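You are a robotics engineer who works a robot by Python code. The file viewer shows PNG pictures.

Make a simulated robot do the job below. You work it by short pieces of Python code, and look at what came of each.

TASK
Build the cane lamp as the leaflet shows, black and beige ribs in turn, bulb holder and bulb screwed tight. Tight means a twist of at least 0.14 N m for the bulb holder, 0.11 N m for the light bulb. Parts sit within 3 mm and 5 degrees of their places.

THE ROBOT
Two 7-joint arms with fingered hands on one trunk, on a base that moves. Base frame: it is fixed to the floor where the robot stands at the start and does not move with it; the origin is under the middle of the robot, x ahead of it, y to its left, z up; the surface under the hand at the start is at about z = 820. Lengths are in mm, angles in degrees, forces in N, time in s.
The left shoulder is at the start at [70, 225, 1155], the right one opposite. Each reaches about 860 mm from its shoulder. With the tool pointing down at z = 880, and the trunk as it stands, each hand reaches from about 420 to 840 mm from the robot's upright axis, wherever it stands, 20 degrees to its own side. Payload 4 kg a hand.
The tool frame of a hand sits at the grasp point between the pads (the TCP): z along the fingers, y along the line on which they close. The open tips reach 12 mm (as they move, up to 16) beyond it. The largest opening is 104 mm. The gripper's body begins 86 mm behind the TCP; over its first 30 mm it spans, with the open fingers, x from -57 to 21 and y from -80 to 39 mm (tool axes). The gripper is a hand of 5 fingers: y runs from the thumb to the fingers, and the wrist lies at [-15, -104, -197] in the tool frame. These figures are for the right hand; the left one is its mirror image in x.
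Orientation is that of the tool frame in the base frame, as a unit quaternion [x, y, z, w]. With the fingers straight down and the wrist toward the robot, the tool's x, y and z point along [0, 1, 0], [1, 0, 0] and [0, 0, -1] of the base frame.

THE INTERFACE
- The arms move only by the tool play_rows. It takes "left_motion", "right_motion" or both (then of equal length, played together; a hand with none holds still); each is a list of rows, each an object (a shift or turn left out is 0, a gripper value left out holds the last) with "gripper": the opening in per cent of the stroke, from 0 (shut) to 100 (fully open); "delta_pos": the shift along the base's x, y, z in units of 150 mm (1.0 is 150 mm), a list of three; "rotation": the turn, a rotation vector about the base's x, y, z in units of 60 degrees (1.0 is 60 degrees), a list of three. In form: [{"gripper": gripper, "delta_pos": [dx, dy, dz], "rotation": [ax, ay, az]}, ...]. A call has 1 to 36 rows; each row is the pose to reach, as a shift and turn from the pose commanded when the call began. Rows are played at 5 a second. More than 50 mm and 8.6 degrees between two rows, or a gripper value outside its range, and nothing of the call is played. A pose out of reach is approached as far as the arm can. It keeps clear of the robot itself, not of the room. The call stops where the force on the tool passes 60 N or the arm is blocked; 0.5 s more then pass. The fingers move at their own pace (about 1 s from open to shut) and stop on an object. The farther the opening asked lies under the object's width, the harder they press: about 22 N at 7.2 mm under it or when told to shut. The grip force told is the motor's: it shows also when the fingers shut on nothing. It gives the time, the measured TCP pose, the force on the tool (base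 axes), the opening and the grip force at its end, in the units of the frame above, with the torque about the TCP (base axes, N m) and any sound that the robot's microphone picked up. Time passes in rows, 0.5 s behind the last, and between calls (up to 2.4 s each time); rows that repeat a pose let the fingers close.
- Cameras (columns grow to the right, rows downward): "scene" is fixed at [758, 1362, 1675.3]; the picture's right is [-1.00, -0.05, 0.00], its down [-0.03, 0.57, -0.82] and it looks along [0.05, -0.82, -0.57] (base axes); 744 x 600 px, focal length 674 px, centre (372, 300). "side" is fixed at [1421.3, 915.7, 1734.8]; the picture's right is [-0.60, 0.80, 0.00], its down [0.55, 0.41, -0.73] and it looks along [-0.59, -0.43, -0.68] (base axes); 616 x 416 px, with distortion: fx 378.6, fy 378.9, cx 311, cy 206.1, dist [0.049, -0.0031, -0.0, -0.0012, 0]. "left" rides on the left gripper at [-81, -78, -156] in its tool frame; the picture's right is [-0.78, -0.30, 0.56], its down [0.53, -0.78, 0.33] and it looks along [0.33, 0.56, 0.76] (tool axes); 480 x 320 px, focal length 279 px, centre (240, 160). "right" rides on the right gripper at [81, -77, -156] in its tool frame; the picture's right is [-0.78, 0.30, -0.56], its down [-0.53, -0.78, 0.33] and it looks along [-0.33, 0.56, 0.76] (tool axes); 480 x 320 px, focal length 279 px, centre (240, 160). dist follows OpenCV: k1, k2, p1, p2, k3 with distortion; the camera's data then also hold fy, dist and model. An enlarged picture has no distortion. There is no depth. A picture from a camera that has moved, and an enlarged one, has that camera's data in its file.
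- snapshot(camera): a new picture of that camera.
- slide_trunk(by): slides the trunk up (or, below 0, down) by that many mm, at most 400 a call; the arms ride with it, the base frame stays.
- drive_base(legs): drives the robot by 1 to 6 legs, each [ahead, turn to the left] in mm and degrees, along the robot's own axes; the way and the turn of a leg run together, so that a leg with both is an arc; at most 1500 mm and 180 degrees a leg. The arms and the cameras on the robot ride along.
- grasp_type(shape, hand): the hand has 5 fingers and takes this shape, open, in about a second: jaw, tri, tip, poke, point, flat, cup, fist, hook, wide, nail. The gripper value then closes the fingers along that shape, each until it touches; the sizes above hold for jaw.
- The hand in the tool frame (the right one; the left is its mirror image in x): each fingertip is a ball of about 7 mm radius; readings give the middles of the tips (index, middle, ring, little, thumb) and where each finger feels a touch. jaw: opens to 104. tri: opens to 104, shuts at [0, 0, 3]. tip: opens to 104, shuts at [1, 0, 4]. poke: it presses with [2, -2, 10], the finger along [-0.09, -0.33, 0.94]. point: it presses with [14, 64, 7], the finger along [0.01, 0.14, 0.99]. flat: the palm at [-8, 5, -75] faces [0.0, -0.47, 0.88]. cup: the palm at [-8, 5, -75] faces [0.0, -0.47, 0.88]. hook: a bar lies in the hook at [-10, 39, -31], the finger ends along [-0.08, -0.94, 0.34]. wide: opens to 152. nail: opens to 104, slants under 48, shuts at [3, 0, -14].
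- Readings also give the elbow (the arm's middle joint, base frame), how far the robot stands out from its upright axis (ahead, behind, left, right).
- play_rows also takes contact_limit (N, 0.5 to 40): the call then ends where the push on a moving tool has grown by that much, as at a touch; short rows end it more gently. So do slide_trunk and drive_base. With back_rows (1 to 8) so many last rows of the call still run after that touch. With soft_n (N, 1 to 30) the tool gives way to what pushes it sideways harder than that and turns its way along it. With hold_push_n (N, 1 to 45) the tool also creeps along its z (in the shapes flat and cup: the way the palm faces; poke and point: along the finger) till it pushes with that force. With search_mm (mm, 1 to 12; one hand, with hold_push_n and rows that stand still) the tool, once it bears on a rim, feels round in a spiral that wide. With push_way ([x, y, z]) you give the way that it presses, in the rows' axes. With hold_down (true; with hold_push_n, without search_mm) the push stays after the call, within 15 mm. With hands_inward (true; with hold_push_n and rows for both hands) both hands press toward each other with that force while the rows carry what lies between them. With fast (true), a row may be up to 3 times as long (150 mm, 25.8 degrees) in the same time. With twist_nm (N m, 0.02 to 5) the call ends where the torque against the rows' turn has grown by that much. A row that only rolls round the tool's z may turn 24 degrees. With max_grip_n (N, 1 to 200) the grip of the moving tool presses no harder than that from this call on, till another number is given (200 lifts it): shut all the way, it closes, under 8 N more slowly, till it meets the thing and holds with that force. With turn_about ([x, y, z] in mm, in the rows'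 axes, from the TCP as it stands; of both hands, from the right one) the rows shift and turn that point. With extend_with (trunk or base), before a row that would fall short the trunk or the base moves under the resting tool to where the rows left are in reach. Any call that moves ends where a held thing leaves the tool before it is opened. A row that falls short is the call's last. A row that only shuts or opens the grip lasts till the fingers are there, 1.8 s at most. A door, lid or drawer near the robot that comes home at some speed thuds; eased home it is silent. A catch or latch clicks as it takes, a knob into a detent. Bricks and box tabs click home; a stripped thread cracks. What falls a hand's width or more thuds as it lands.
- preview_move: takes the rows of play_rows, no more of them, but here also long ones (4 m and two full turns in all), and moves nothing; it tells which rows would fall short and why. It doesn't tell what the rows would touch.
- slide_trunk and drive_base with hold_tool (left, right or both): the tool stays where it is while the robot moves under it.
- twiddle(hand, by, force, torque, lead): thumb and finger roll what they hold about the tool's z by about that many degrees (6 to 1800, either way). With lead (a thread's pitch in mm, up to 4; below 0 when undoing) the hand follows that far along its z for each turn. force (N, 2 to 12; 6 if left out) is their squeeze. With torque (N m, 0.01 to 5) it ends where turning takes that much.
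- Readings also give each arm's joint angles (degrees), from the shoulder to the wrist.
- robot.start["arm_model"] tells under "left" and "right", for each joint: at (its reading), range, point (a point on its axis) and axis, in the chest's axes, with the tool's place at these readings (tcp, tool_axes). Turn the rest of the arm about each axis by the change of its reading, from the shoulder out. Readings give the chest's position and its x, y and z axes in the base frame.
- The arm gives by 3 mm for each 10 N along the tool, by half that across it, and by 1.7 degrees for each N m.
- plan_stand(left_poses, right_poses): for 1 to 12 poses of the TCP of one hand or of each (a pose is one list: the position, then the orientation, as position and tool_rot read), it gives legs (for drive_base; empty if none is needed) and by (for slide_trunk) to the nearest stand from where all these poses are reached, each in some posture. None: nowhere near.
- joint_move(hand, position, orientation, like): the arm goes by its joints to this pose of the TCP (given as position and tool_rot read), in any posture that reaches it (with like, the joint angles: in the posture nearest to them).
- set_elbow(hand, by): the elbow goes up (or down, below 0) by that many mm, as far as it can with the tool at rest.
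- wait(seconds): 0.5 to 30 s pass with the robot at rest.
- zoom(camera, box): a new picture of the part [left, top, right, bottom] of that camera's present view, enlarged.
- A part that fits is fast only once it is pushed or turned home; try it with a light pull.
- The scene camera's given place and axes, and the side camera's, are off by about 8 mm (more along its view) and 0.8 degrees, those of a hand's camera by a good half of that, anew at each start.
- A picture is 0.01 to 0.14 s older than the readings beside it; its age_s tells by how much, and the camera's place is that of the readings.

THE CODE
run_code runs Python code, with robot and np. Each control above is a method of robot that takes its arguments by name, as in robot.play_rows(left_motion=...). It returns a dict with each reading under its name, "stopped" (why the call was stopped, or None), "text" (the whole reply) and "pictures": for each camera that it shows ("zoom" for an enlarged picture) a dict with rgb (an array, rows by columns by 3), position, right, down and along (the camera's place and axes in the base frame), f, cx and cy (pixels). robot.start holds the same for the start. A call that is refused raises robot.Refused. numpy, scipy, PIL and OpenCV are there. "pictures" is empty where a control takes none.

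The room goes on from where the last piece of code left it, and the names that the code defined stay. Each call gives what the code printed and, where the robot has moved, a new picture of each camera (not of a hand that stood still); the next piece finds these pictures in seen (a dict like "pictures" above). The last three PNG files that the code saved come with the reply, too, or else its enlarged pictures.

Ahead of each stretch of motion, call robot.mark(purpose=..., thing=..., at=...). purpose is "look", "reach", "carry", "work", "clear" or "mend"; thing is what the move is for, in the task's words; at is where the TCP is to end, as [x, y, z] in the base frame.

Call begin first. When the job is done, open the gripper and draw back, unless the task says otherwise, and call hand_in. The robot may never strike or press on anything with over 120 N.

Request:
begin()

```text
The code runs in /workdir/runs/start0.
time: 0.0
left_position: [604.2, 86.2, 1083.2]
left_tool_rot: [0.707, 0.707, 0.0, 0.001]
left_wrist_force: [0.5, 0.1, -0.4]
left_moment: [0.01, 0.02, -0.01]
left_grip_width: 103.7
left_grasp_force: 0.1
left_shape: jaw
left_fingertips: [[-6.8, 57.1, 2.7], [10.8, 58.8, 4.3], [28.6, 60.4, 0.3], [43.2, 57.4, -18.9], [0.0, -58.6, 2.0]]
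left_joint angles: [68.6, 10.4, -34.1, 94.4, 27.6, -114.3, 38.2]
left_elbow: [381.4, 273.2, 1050.3]
right_position: [487.2, -369.7, 1100.3]
right_tool_rot: [0.707, 0.707, 0.0, -0.001]
right_wrist_force: [-0.2, -0.1, -0.1]
right_moment: [0.02, 0.01, 0.02]
right_grip_width: 103.6
right_grasp_force: 0.1
right_shape: jaw
right_fingertips: [[6.1, 57.7, 3.4], [-11.7, 58.7, 4.7], [-27.3, 59.0, 0.1], [-42.3, 57.0, -19.0], [0.6, -59.2, 2.0]]
right_joint angles: [-4.9, 115.4, 15.7, 115.1, 96.4, -56.4, 35.8]
right_elbow: [102.7, -521.4, 1299.3]
trunk travel left (down, up): [-650.0, 290.0]
robot x, y, heading: [-0.7, 0.4, -0.3]
stands out: [681.0, 270.0, 344.0, 600.0]
chest position: [1.1, 0.2, 1155.5]
chest axes: [[1.0, 0.0, -0.0002], [0.0, 1.0, 0.0001], [0.0002, -0.0001, 1.0]]
at 0 s; pictures: scene, right, left, side
```

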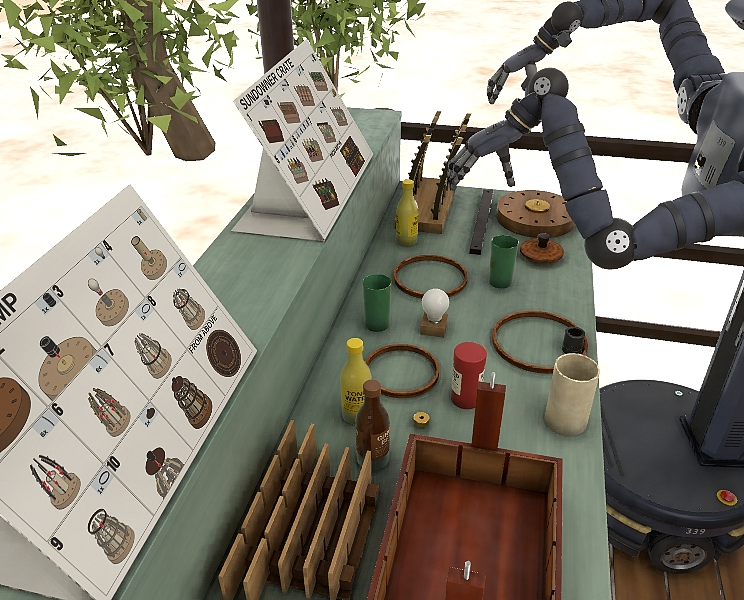

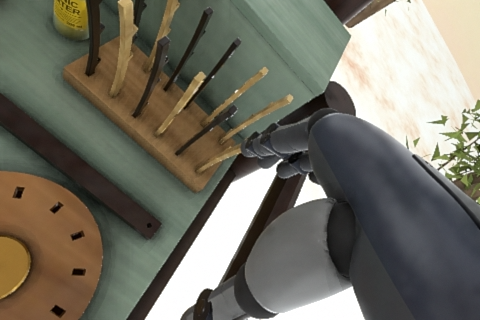

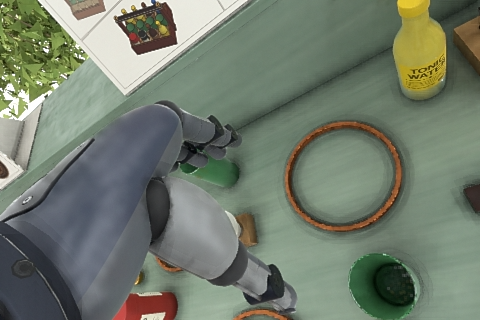

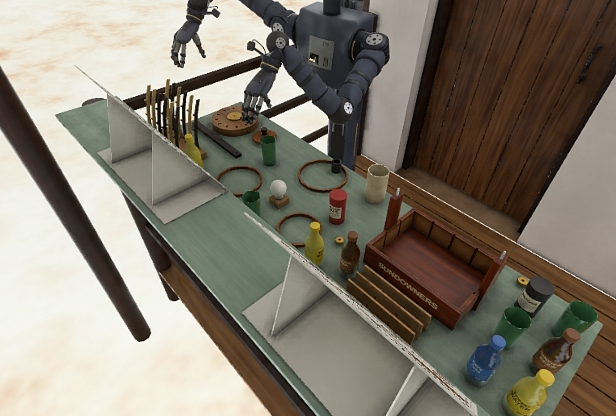

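```python
from PIL import Image
import json
print(robot.start.keys())
print(json.dumps(robot.start["arm_model"], default=lambda o: o.tolist()))
def Z(cam, box, name=None):
    r = robot.zoom(camera=cam, box=box)
    p = r["pictures"]["zoom"]
    if name: Image.fromarray(p["rgb"]).save(name)
    return p
z1=Z("scene",[0,180,270,600],"z1.png")
print({k:(v if k!='rgb' else v.shape) for k,v in z1.items()})
z2=Z("scene",[0,190,200,400],"z2.png")
z3=Z("scene",[380,90,620,290],"z3.png")
```

```text
dict_keys(['stopped', 'text', 'time', 'left_position', 'left_tool_rot', 'left_wrist_force', 'left_moment', 'left_grip_width', 'left_grasp_force', 'left_shape', 'left_fingertips', 'left_joint angles', 'left_elbow', 'right_position', 'right_tool_rot', 'right_wrist_force', 'right_moment', 'right_grip_width', 'right_grasp_force', 'right_shape', 'right_fingertips', 'right_joint angles', 'right_elbow', 'trunk travel left (down, up)', 'robot x, y, heading', 'stands out', 'chest position', 'chest axes', 'pictures', 'arm_model'])
{"left": {"at": [68.63, 10.44, -34.1, 94.35, 27.56, -114.27, 38.21], "range": [[-66.0, 170.0], [-23.0, 147.0], [-147.0, 147.0], [2.0, 144.0], [-164.0, 164.0], [-115.0, 115.0], [-172.0, 172.0]], "point": [[69.8, 155.2, 0.1], [69.8, 225.2, 0.0], [160.5, 243.1, -35.4], [380.0, 273.9, -103.5], [431.1, 220.8, -34.2], [499.8, 102.1, 125.9], [532.8, 102.1, 81.9]], "axis": [[0.0, -1.0, 0.0001], [0.3643, 0.0001, 0.9313], [-0.9159, -0.1812, 0.3583], [-0.0644, -0.8145, -0.5766], [-0.3256, 0.5634, -0.7593], [-0.4936, -0.7863, -0.3717], [-0.6014, -0.0002, 0.799]], "slides": [false, false, false, false, false, false, false], "tcp": [604.1, 87.1, -71.4], "tool_axes": [[-0.0008, 1.0, -0.0003], [1.0, 0.0008, -0.0006], [-0.0006, -0.0003, -1.0]]}, "right": {"at": [-4.91, 115.36, 15.68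, 115.06, 96.44, -56.43, 35.8], "range": [[-66.0, 170.0], [-23.0, 147.0], [-147.0, 147.0], [2.0, 144.0], [-164.0, 164.0], [-115.0, 115.0], [-172.0, 172.0]], "point": [[69.8, -154.8, 0.1], [69.8, -224.8, 0.1], [73.4, -314.3, 42.4], [101.5, -520.7, 144.2], [197.0, -487.7, 149.8], [380.9, -385.0, 142.5], [414.0, -384.9, 98.6]], "axis": [[0.0, -1.0, 0.0001], [-0.9963, 0.0, 0.0854], [0.0366, -0.9036, 0.4268], [-0.195, 0.4125, 0.8899], [0.8724, 0.4876, -0.0349], [0.4673, -0.8109, 0.3522], [0.602, 0.0001, -0.7985]], "slides": [false, false, false, false, false, false, false], "tcp": [485.4, -369.9, -54.8], "tool_axes": [[-0.0002, 1.0, -0.0001], [1.0, 0.0002, 0.0002], [0.0002, -0.0001, -1.0]]}}
{'position': array([ 758. , 1362. , 1675.3]), 'right': array([-0.9985, -0.0549,  0.    ]), 'down': array([-0.0313,  0.5699, -0.8211]), 'along': array([ 0.0451, -0.8199, -0.5707]), 'f': 962.3, 'cx': 531.4, 'cy': 171.4, 'age_s': 0.02, 'rgb': (600, 744, 3)}
at 0 s; pictures: z1.png, z2.png, z3.png
```

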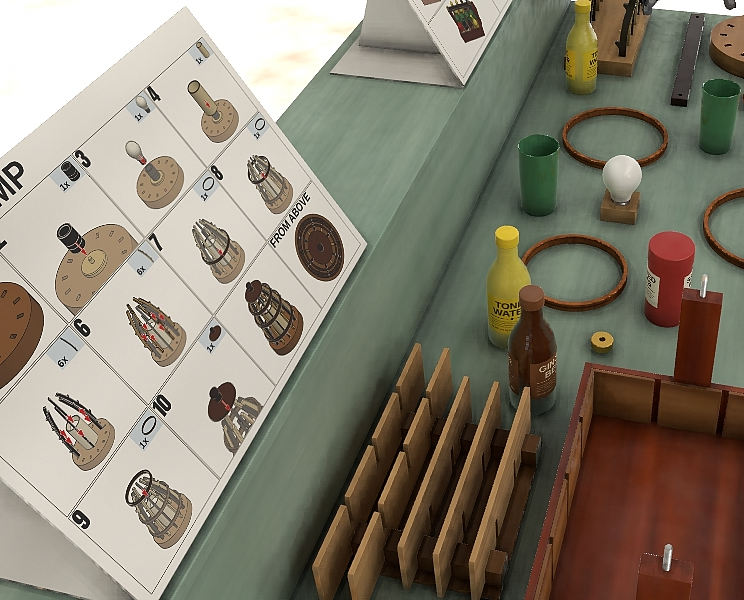

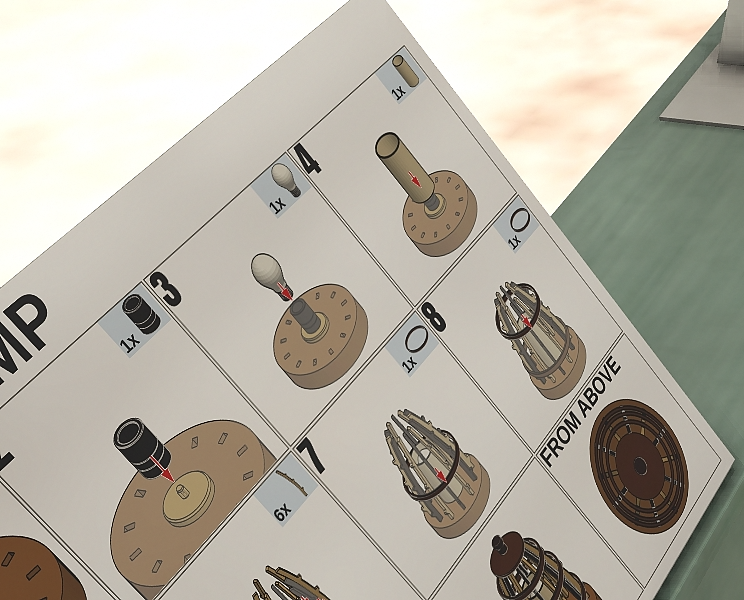

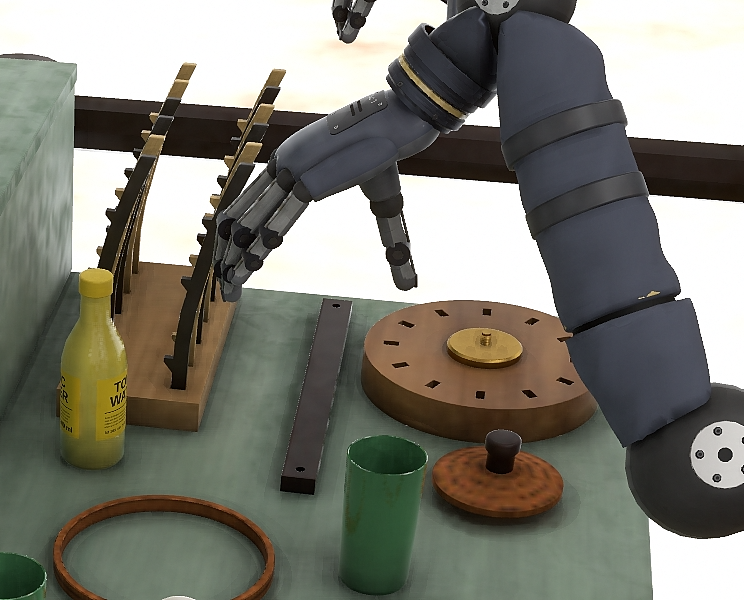

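```python
import cv2
def mosaic(cam, x0,y0,x1,y1, tile=(124,100), k=6):
    # build a k-times enlarged picture of the region, in original pixel axes
    W=int((x1-x0)*k); H=int((y1-y0)*k)
    out=np.zeros((H,W,3),np.uint8)
    for yy in np.arange(y0,y1,tile[1]-4):
        for xx in np.arange(x0,x1,tile[0]-4):
            bx=[float(xx),float(yy),float(xx+tile[0]),float(yy+tile[1])]
            bx=[int(b) for b in bx]
            if bx[3]>600: bx[1]-=bx[3]-600; bx[3]=600
            p=Z(cam,bx)
            s=p['f']/674
            # u_zoom = (u-372)*s+cx
            ox=(x0-372)*s+p['cx']; oy=(y0-300)*s+p['cy']
            M=np.array([[s/k,0,ox],[0,s/k,oy]])
            im=cv2.warpAffine(p['rgb'],M,(W,H),flags=cv2.WARP_INVERSE_MAP|cv2.INTER_LINEAR)
            m=cv2.warpAffine(np.ones(p['rgb'].shape[:2],np.uint8)*255,M,(W,H),flags=cv2.WARP_INVERSE_MAP|cv2.INTER_LINEAR)==255
            out[m]=im[m]
    return out
leaf=mosaic("scene",0,180,262,600)
print(leaf.shape)
# rectification
src=np.float32([[131,185],[257,353],[108,600],[0,505]])
Image.fromarray(leaf).save("leaf_raw.png")
```

```text
(2520, 1572, 3)
at 0 s; pictures: none, as the robot has not moved
```

```python
# grid corners (orig px): use the panel frame
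def z2orig(u,v,p): 
    s=p['f']/674
    return np.array([(u-p['cx'])/s+372,(v-p['cy'])/s+300])
A=z2orig(405,46,z2)   # top right of panel 4
B=z2orig(724,455,z2)  # bottom right
C=z2orig(145,274,z2)  # top between 2 and 3
D=z2orig(152,591,z1)  # bottom left
print(A,B,C,D)
E=z2orig(290,452,z2) # row1/2 boundary between col 2/3
F=z2orig(518,193,z2)
pts_src=np.float32([A,B,C,D,E,F]); pts_dst=np.float32([[4,0],[4,3],[2,0],[0,3],[2,1],[4,1]])*400+[50,200]
Hh,_=cv2.findHomography((pts_src-[0,180])*6,pts_dst)
rect=cv2.warpPerspective(leaf,Hh,(1700,1450),flags=cv2.INTER_AREA)
Image.fromarray(rect).save("rect.png")
Image.fromarray(rect[580:1420,30:870]).resize((1260,1260)).save("rect_a.png")
Image.fromarray(rect[580:1420,840:1680]).resize((1260,1260)).save("rect_b.png")
```

```text
[141.58971161 206.03574955] [253.31015848 349.27607171] [ 50.5322941  285.88610029] [106.26623714 593.89005508]
at 0 s; pictures: rect.png, rect_a.png, rect_b.png
```

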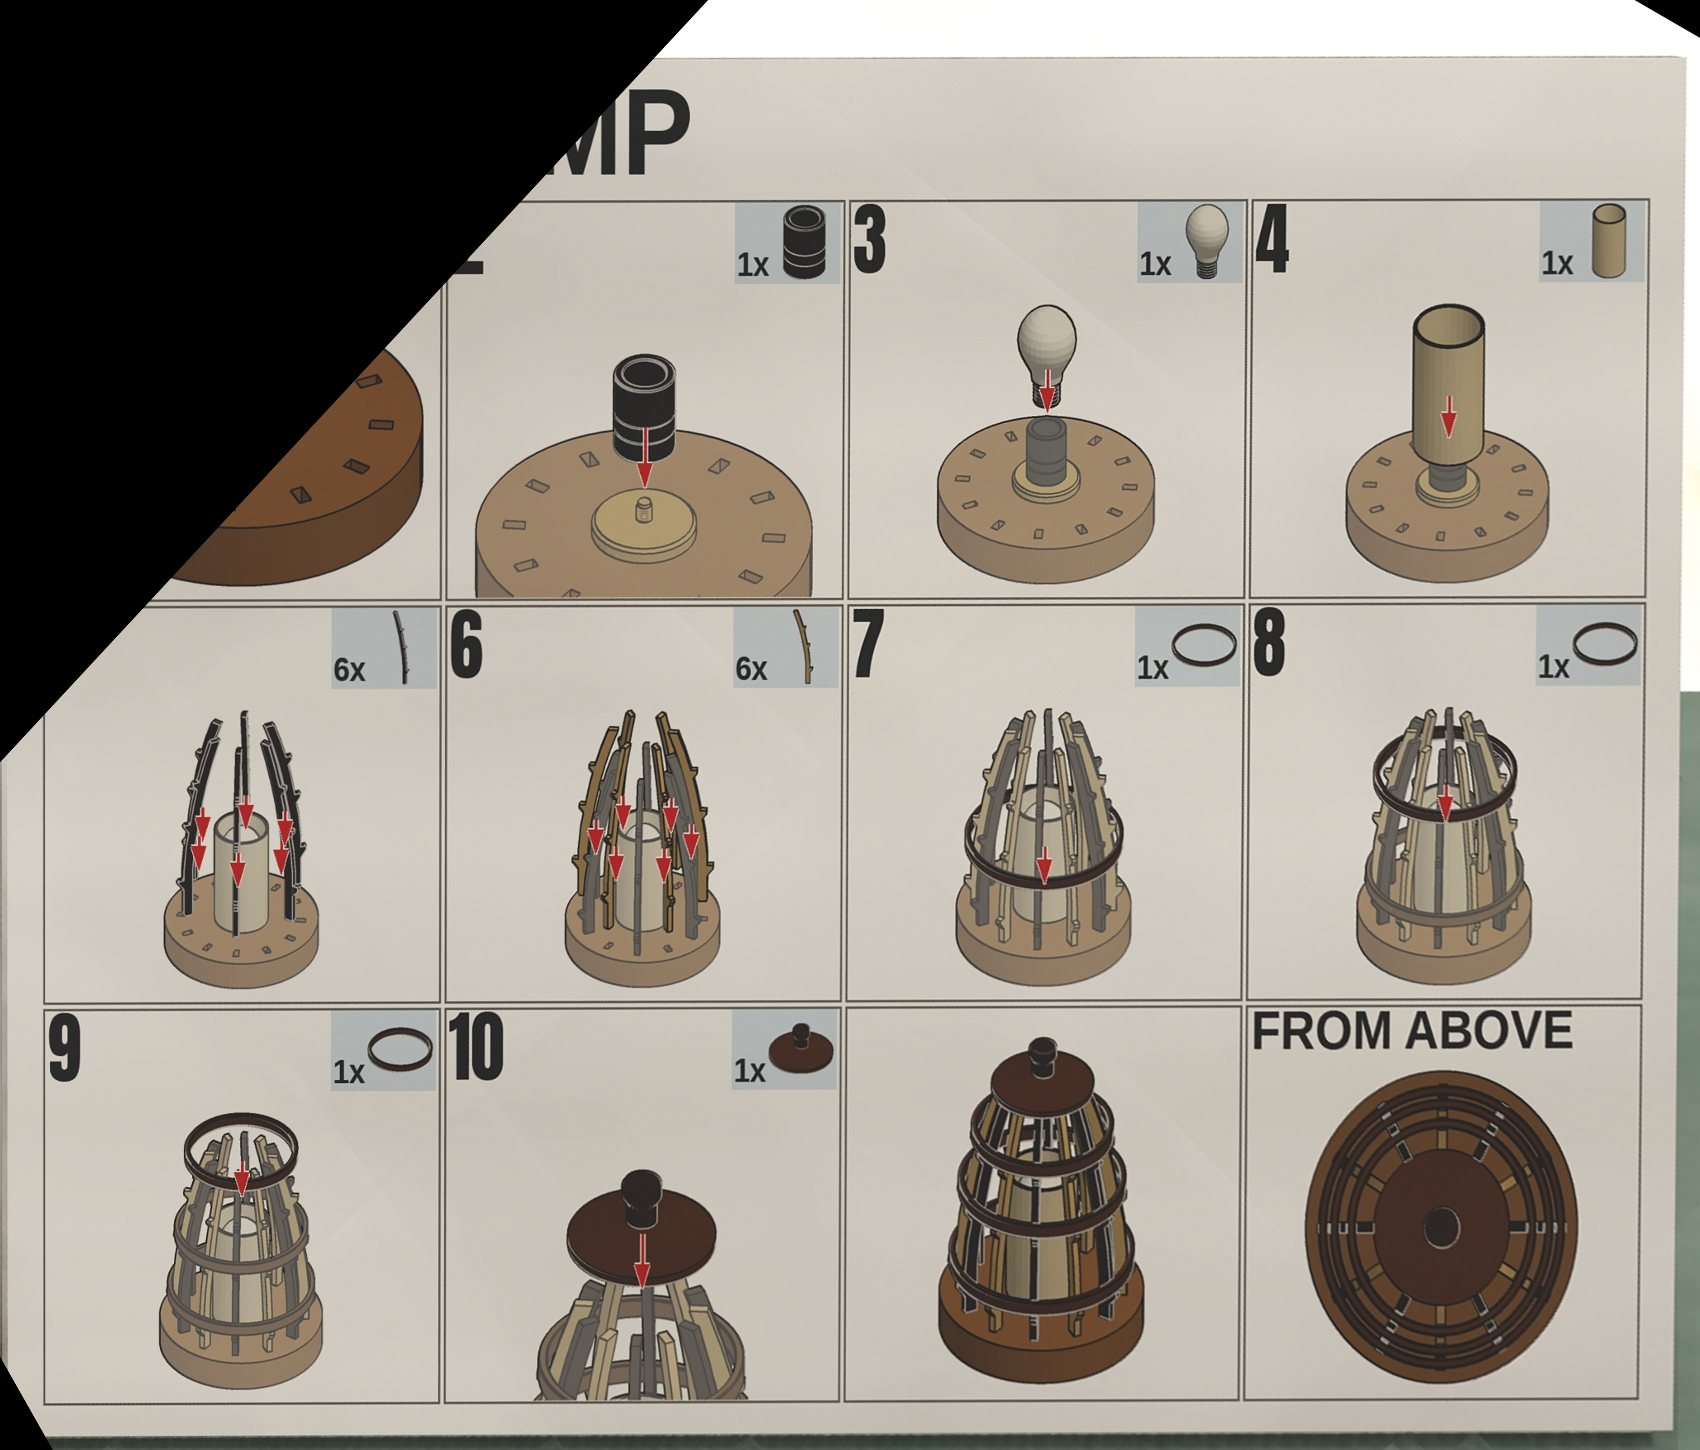

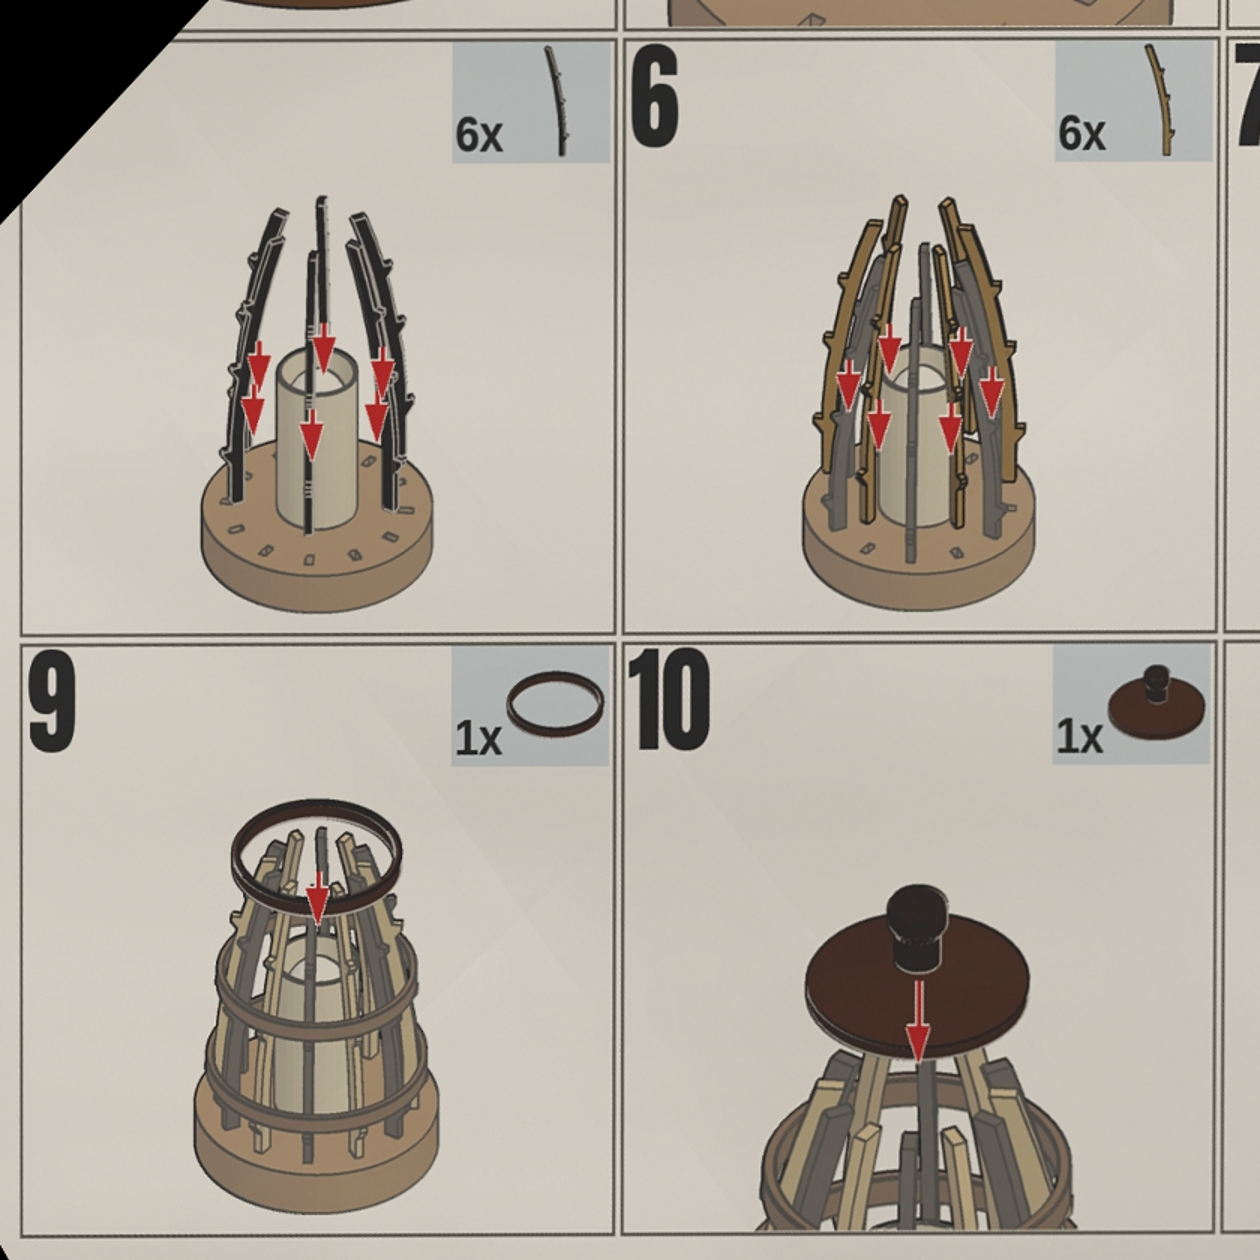

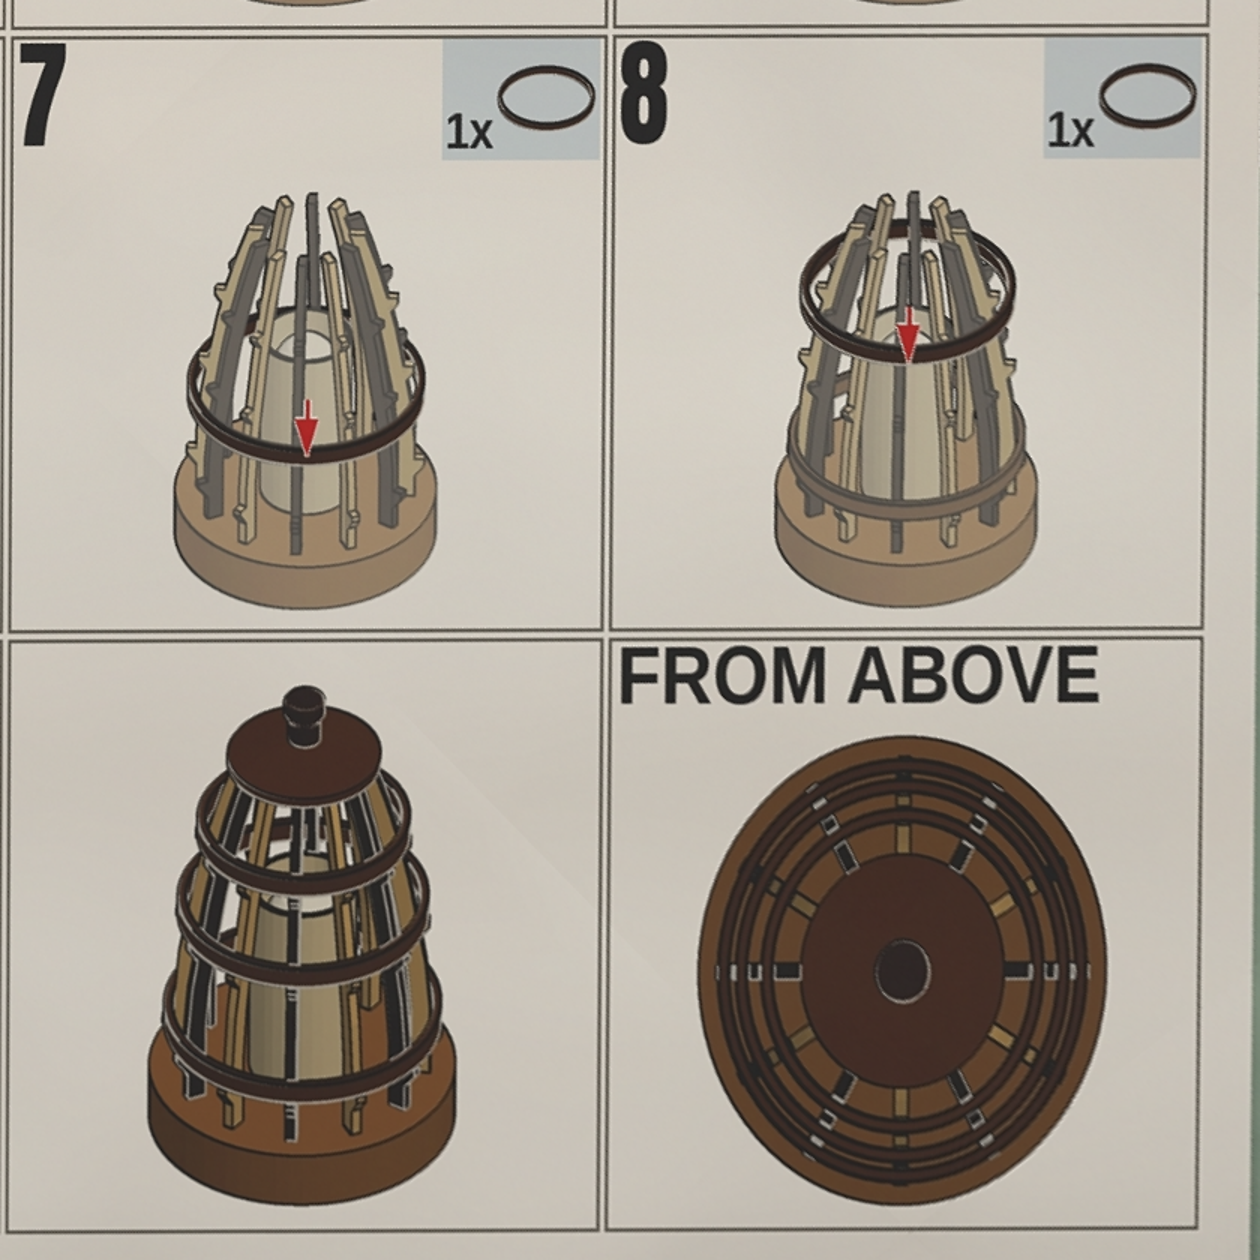

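```python
S={}
S['rack']=Z("scene",[385,105,540,240],"a.png")
S['base']=Z("scene",[480,175,604,275],"b.png")
S['holder']=Z("scene",[485,295,640,440],"c.png")
```

```text
at 0 s; pictures: a.png, b.png, c.png
```

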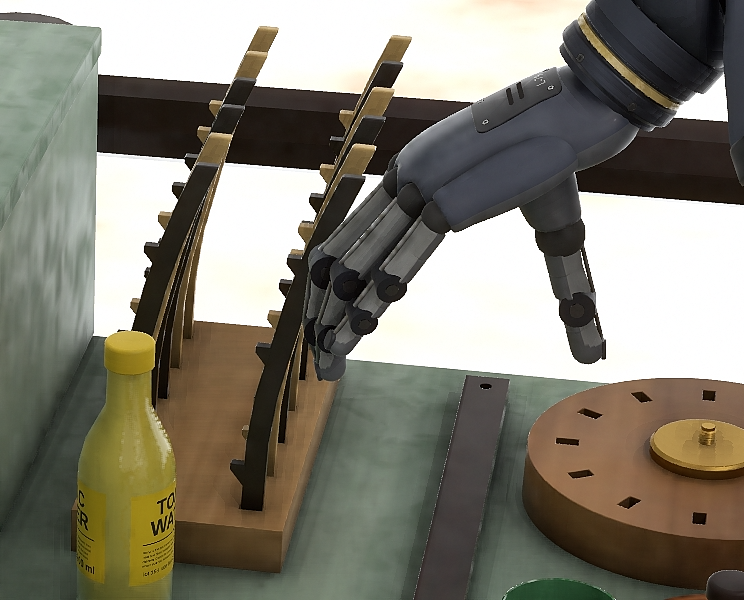

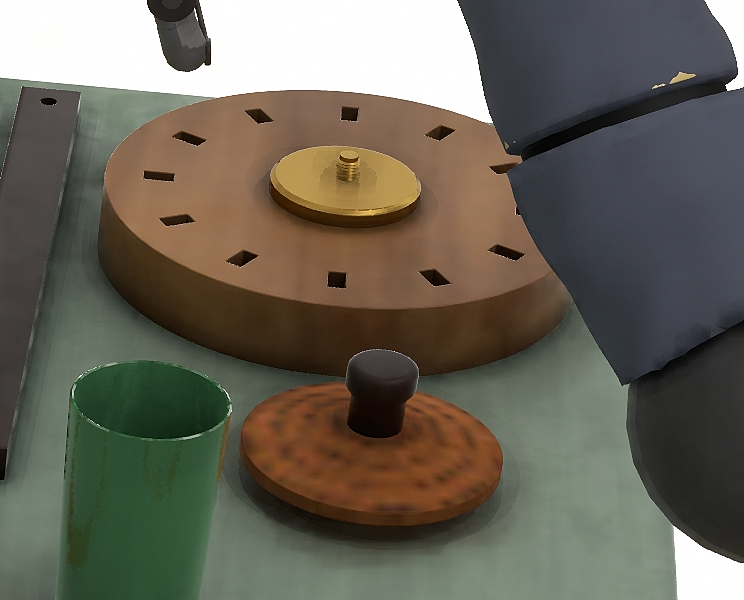

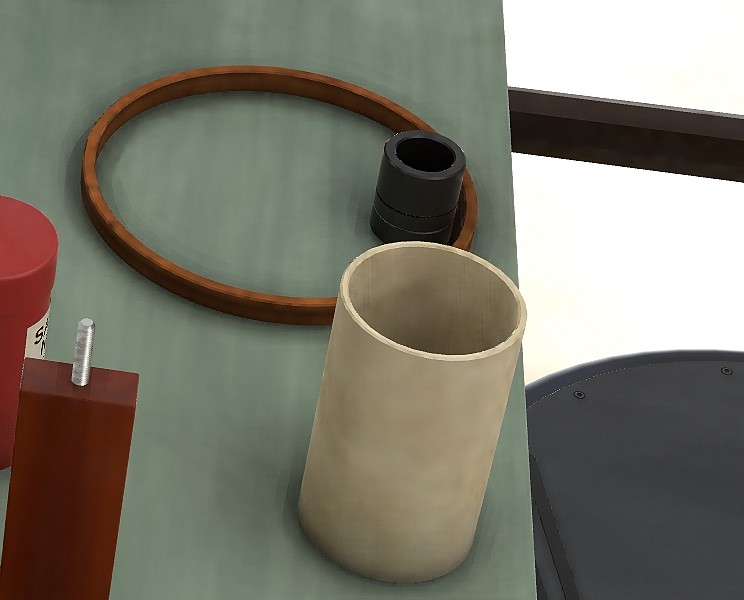

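```python
S['s_rack']=Z("side",[130,70,250,175],"a.png")
S['s_base']=Z("side",[200,90,304,160],"b.png")
S['r_rack']=Z("right",[40,0,310,200],"c.png")
for k in S: print(k,S[k]['rgb'].shape,S[k]['f'],S[k]['cx'],S[k]['cy'],S[k]['position'],S[k]['right'],S[k]['down'],S[k]['along'])
```

```text
rack (600, 744, 3) 2993.7 -30.2 866.7 [ 758.  1362.  1675.3] [-0.9985 -0.0549  0.    ] [-0.0313  0.5699 -0.8211] [ 0.0451 -0.8199 -0.5707]
base (600, 744, 3) 4041.5 -648.0 750.0 [ 758.  1362.  1675.3] [-0.9985 -0.0549  0.    ] [-0.0313  0.5699 -0.8211] [ 0.0451 -0.8199 -0.5707]
holder (600, 744, 3) 2787.2 -416.3 20.7 [ 758.  1362.  1675.3] [-0.9985 -0.0549  0.    ] [-0.0313  0.5699 -0.8211] [ 0.0451 -0.8199 -0.5707]
s_rack (417, 616, 3) 1514.5 786.3 539.7 [1421.3  915.7 1734.8] [-0.5959  0.803   0.    ] [ 0.549   0.4074 -0.7298] [-0.5861 -0.4349 -0.6837]
s_base (417, 616, 3) 2254.1 657.0 688.7 [1421.3  915.7 1734.8] [-0.5959  0.803   0.    ] [ 0.549   0.4074 -0.7298] [-0.5861 -0.4349 -0.6837]
r_rack (320, 480, 3) 446.2 344.0 256.0 [ 409.3 -288.6 1256.3] [ 0.2943 -0.7764  0.5574] [-0.7774 -0.5337 -0.3328] [ 0.5559 -0.3354 -0.7606]
at 0 s; pictures: a.png, b.png, c.png
```

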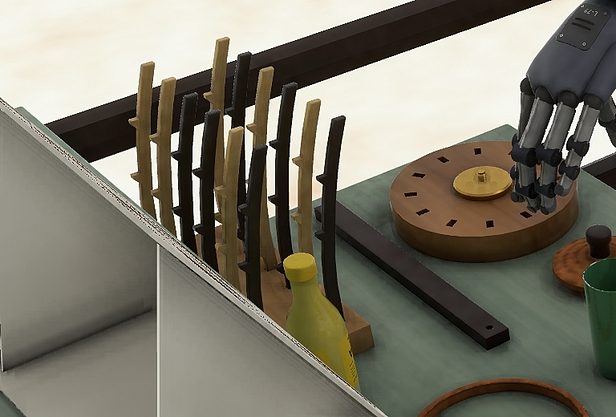

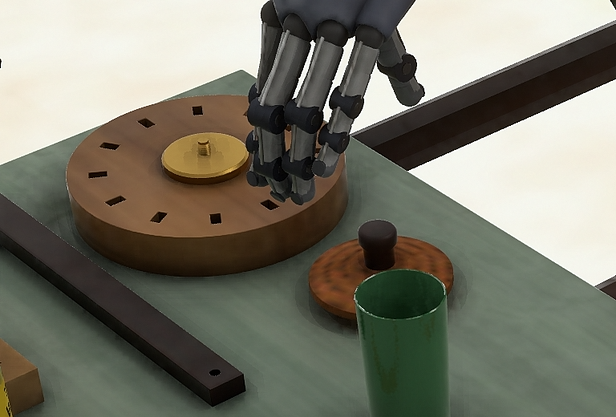

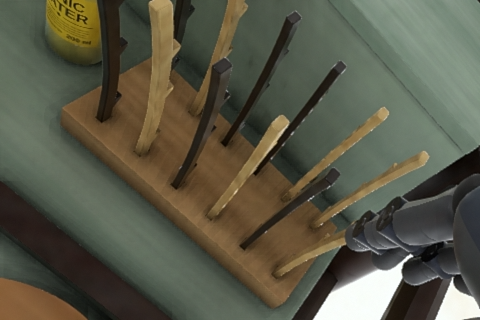

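```python
from scipy.spatial.transform import Rotation as Rot
from scipy.optimize import least_squares
np.set_printoptions(precision=2,suppress=True,linewidth=160)
def ray(p,u,v):
    d=p['along']+p['right']*(u-p['cx'])/p['f']+p['down']*(v-p['cy'])/p['f']
    return np.array(p['position'],float),d/np.linalg.norm(d)
def onz(p,u,v,z):
    o,d=ray(p,u,v); return o+d*(z-o[2])/d[2]
def proj(p,X):
    X=np.asarray(X,float)-p['position']
    zc=X@p['along']
    return np.stack([p['cx']+p['f']*(X@p['right'])/zc,p['cy']+p['f']*(X@p['down'])/zc],-1)
def tri(obs):
    A=np.zeros((3,3));b=np.zeros(3)
    for p,u,v in obs:
        o,d=ray(p,u,v); M=np.eye(3)-np.outer(d,d); A+=M; b+=M@o
    X=np.linalg.solve(A,b)
    return X,[np.round(proj(p,X)-[u,v],1) for p,u,v in obs]
P0=robot.start['pictures']
print(tri([(S['base'],349,155),(S['s_base'],204,141)]))
print('bar hole',tri([(S['s_base'],215,372),(z3,301,468)]))
sc=P0['scene']
for n,(u,v,z) in dict(base=(537,205,860),cap=(543,249,835),cup1=(503,283,820),ringmid=(430,276,826),ringsm=(402,370,826),ringbig=(540,342,826),holder=(573,351,820),tube=(566,422,820),bulbstand=(433,328,820),cup2=(377,324,820),bottle=(407,240,820),red=(467,400,820),rackc=(442,233,820),rackc2=(452,182,845),edge=(596,330,820),edge2=(610,590,820),corner=(582,197,820),ledge=(402,180,820)).items():
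    print(n,onz(sc,u,v,z))
print(robot.start['text'])
for c in P0: print(c,{k:v for k,v in P0[c].items() if k!='rgb'})
```

```text
(array([ 411.46, -254.98,  882.3 ]), [array([-0.1, -0.1]), array([ 0.1, -0.1])])
bar hole (array([580.91, -83.44, 840.65]), [array([0.2, 0.4]), array([ 0.1, -0.4])])
base [ 408.38 -275.64  860.  ]
cap [417.59 -87.13 835.  ]
cup1 [527.38  47.96 820.  ]
ringmid [695.63  36.65 826.  ]
ringsm [754.6  374.06 826.  ]
ringbig [476.83 272.12 826.  ]
holder [413.08 290.11 820.  ]
tube [462.99 491.15 820.  ]
bulbstand [692.07 229.04 820.  ]
cup2 [810.14 221.51 820.  ]
bottle [ 751.13 -139.56  820.  ]
red [634.05 444.41 820.  ]
rackc [ 660.84 -181.11  820.  ]
rackc2 [ 625.72 -439.68  845.  ]
edge [351.9  217.26 820.  ]
edge2 [460.77 812.34 820.  ]
corner [ 255.74 -413.67  820.  ]
ledge [ 770.51 -499.79  820.  ]
time: 0.0
left_position: [604.2, 86.2, 1083.2]
left_tool_rot: [0.707, 0.707, 0.0, 0.001]
left_wrist_force: [0.5, 0.1, -0.4]
left_moment: [0.01, 0.02, -0.01]
left_grip_width: 103.7
left_grasp_force: 0.1
left_shape: jaw
left_fingertips: [[-6.8, 57.1, 2.7], [10.8, 58.8, 4.3], [28.6, 60.4, 0.3], [43.2, 57.4, -18.9], [0.0, -58.6, 2.0]]
left_joint angles: [68.6, 10.4, -34.1, 94.4, 27.6, -114.3, 38.2]
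left_elbow: [381.4, 273.2, 1050.3]
right_position: [487.2, -369.7, 1100.3]
right_tool_rot: [0.707, 0.707, 0.0, -0.001]
right_wrist_force: [-0.2, -0.1, -0.1]
right_moment: [0.02, 0.01, 0.02]
right_grip_width: 103.6
right_grasp_force: 0.1
right_shape: jaw
right_fingertips: [[6.1, 57.7, 3.4], [-11.7, 58.7, 4.7], [-27.3, 59.0, 0.1], [-42.3, 57.0, -19.0], [0.6, -59.2, 2.0]]
right_joint angles: [-4.9, 115.4, 15.7, 115.1, 96.4, -56.4, 35.8]
right_elbow: [102.7, -521.4, 1299.3]
trunk travel left (down, up): [-650.0, 290.0]
robot x, y, heading: [-0.7, 0.4, -0.3]
stands out: [681.0, 270.0, 344.0, 600.0]
chest position: [1.1, 0.2, 1155.5]
chest axes: [[1.0, 0.0, -0.0002], [0.0, 1.0, 0.0001], [0.0002, -0.0001, 1.0]]
scene {'position': array([ 758. , 1362. , 1675.3]), 'right': array([-1.  , -0.05,  0.  ]), 'down': array([-0.03,  0.57, -0.82]), 'along': array([ 0.05, -0.82, -0.57]), 'f': 673.6, 'cx': 372.0, 'cy': 300.0, 'age_s': 0.02}
right {'position': array([ 409.3, -288.6, 1256.3]), 'right': array([ 0.29, -0.78,  0.56]), 'down': array([-0.78, -0.53, -0.33]), 'along': array([ 0.56, -0.34, -0.76]), 'f': 278.9, 'cx': 240.0, 'cy': 160.0, 'age_s': 0.024}
left {'position': array([ 526.7,    4.9, 1238.2]), 'right': array([-0.3 , -0.78, -0.56]), 'down': array([-0.78,  0.53, -0.33]), 'along': array([ 0.55,  0.34, -0.76]), 'f': 278.9, 'cx': 240.0, 'cy': 160.0, 'age_s': 0.028}
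side {'position': array([1421.3,  915.7, 1734.8]), 'right': array([-0.6,  0.8,  0. ]), 'down': array([ 0.55,  0.41, -0.73]), 'along': array([-0.59, -0.43, -0.68]), 'f': 378.6, 'cx': 311.0, 'cy': 206.1, 'fy': 378.9, 'dist': array([ 0.05, -0.  , -0.  , -0.  ,  0.  ]), 'model': 'radial', 'age_s': 0.027}
at 0 s; pictures: none, as the robot has not moved
```

```python
def ZZ(cam,box,name=None,up=2):
    p=Z(cam,box)
    if name:
        im=Image.fromarray(p['rgb'])
        if up!=1: im=im.resize((im.width*up,im.height*up),Image.BICUBIC)
        im.save(name)
    return p
S['r_base']=ZZ("right",[0,160,240,320],"a.png")
S['r_rack2']=ZZ("right",[50,0,200,100],"b.png")
S['r_rack3']=ZZ("right",[130,55,340,195],"c.png")
```

```text
at 0 s; pictures: a.png, b.png, c.png
```

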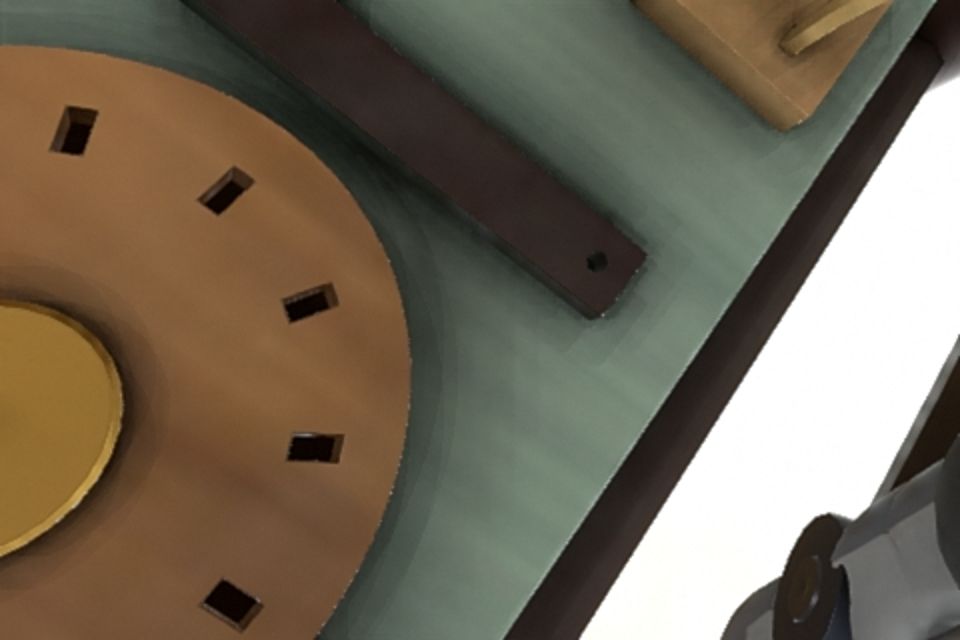

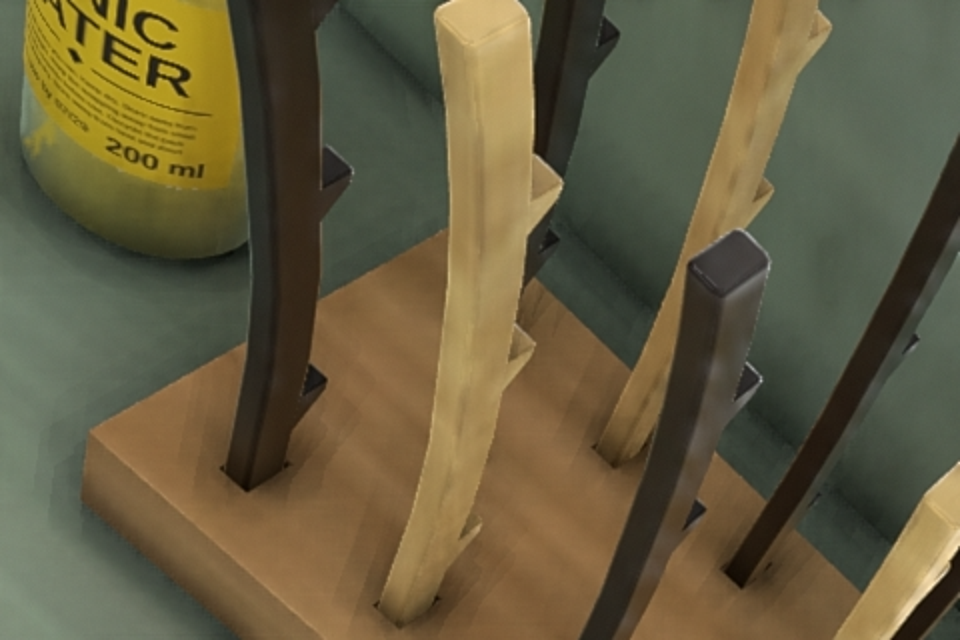

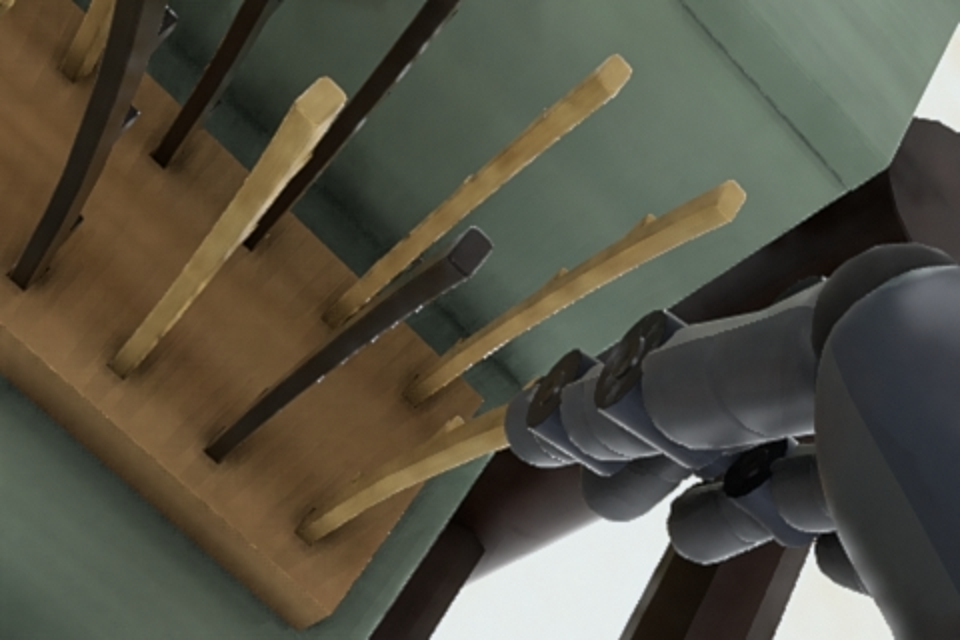

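```python
S['l_1']=ZZ("left",[240,0,480,160],"a.png")
S['l_2']=ZZ("left",[100,160,340,320],"b.png")
S['s_rack2']=ZZ("side",[130,78,234,148],"c.png")
```

```text
at 0 s; pictures: a.png, b.png, c.png
```

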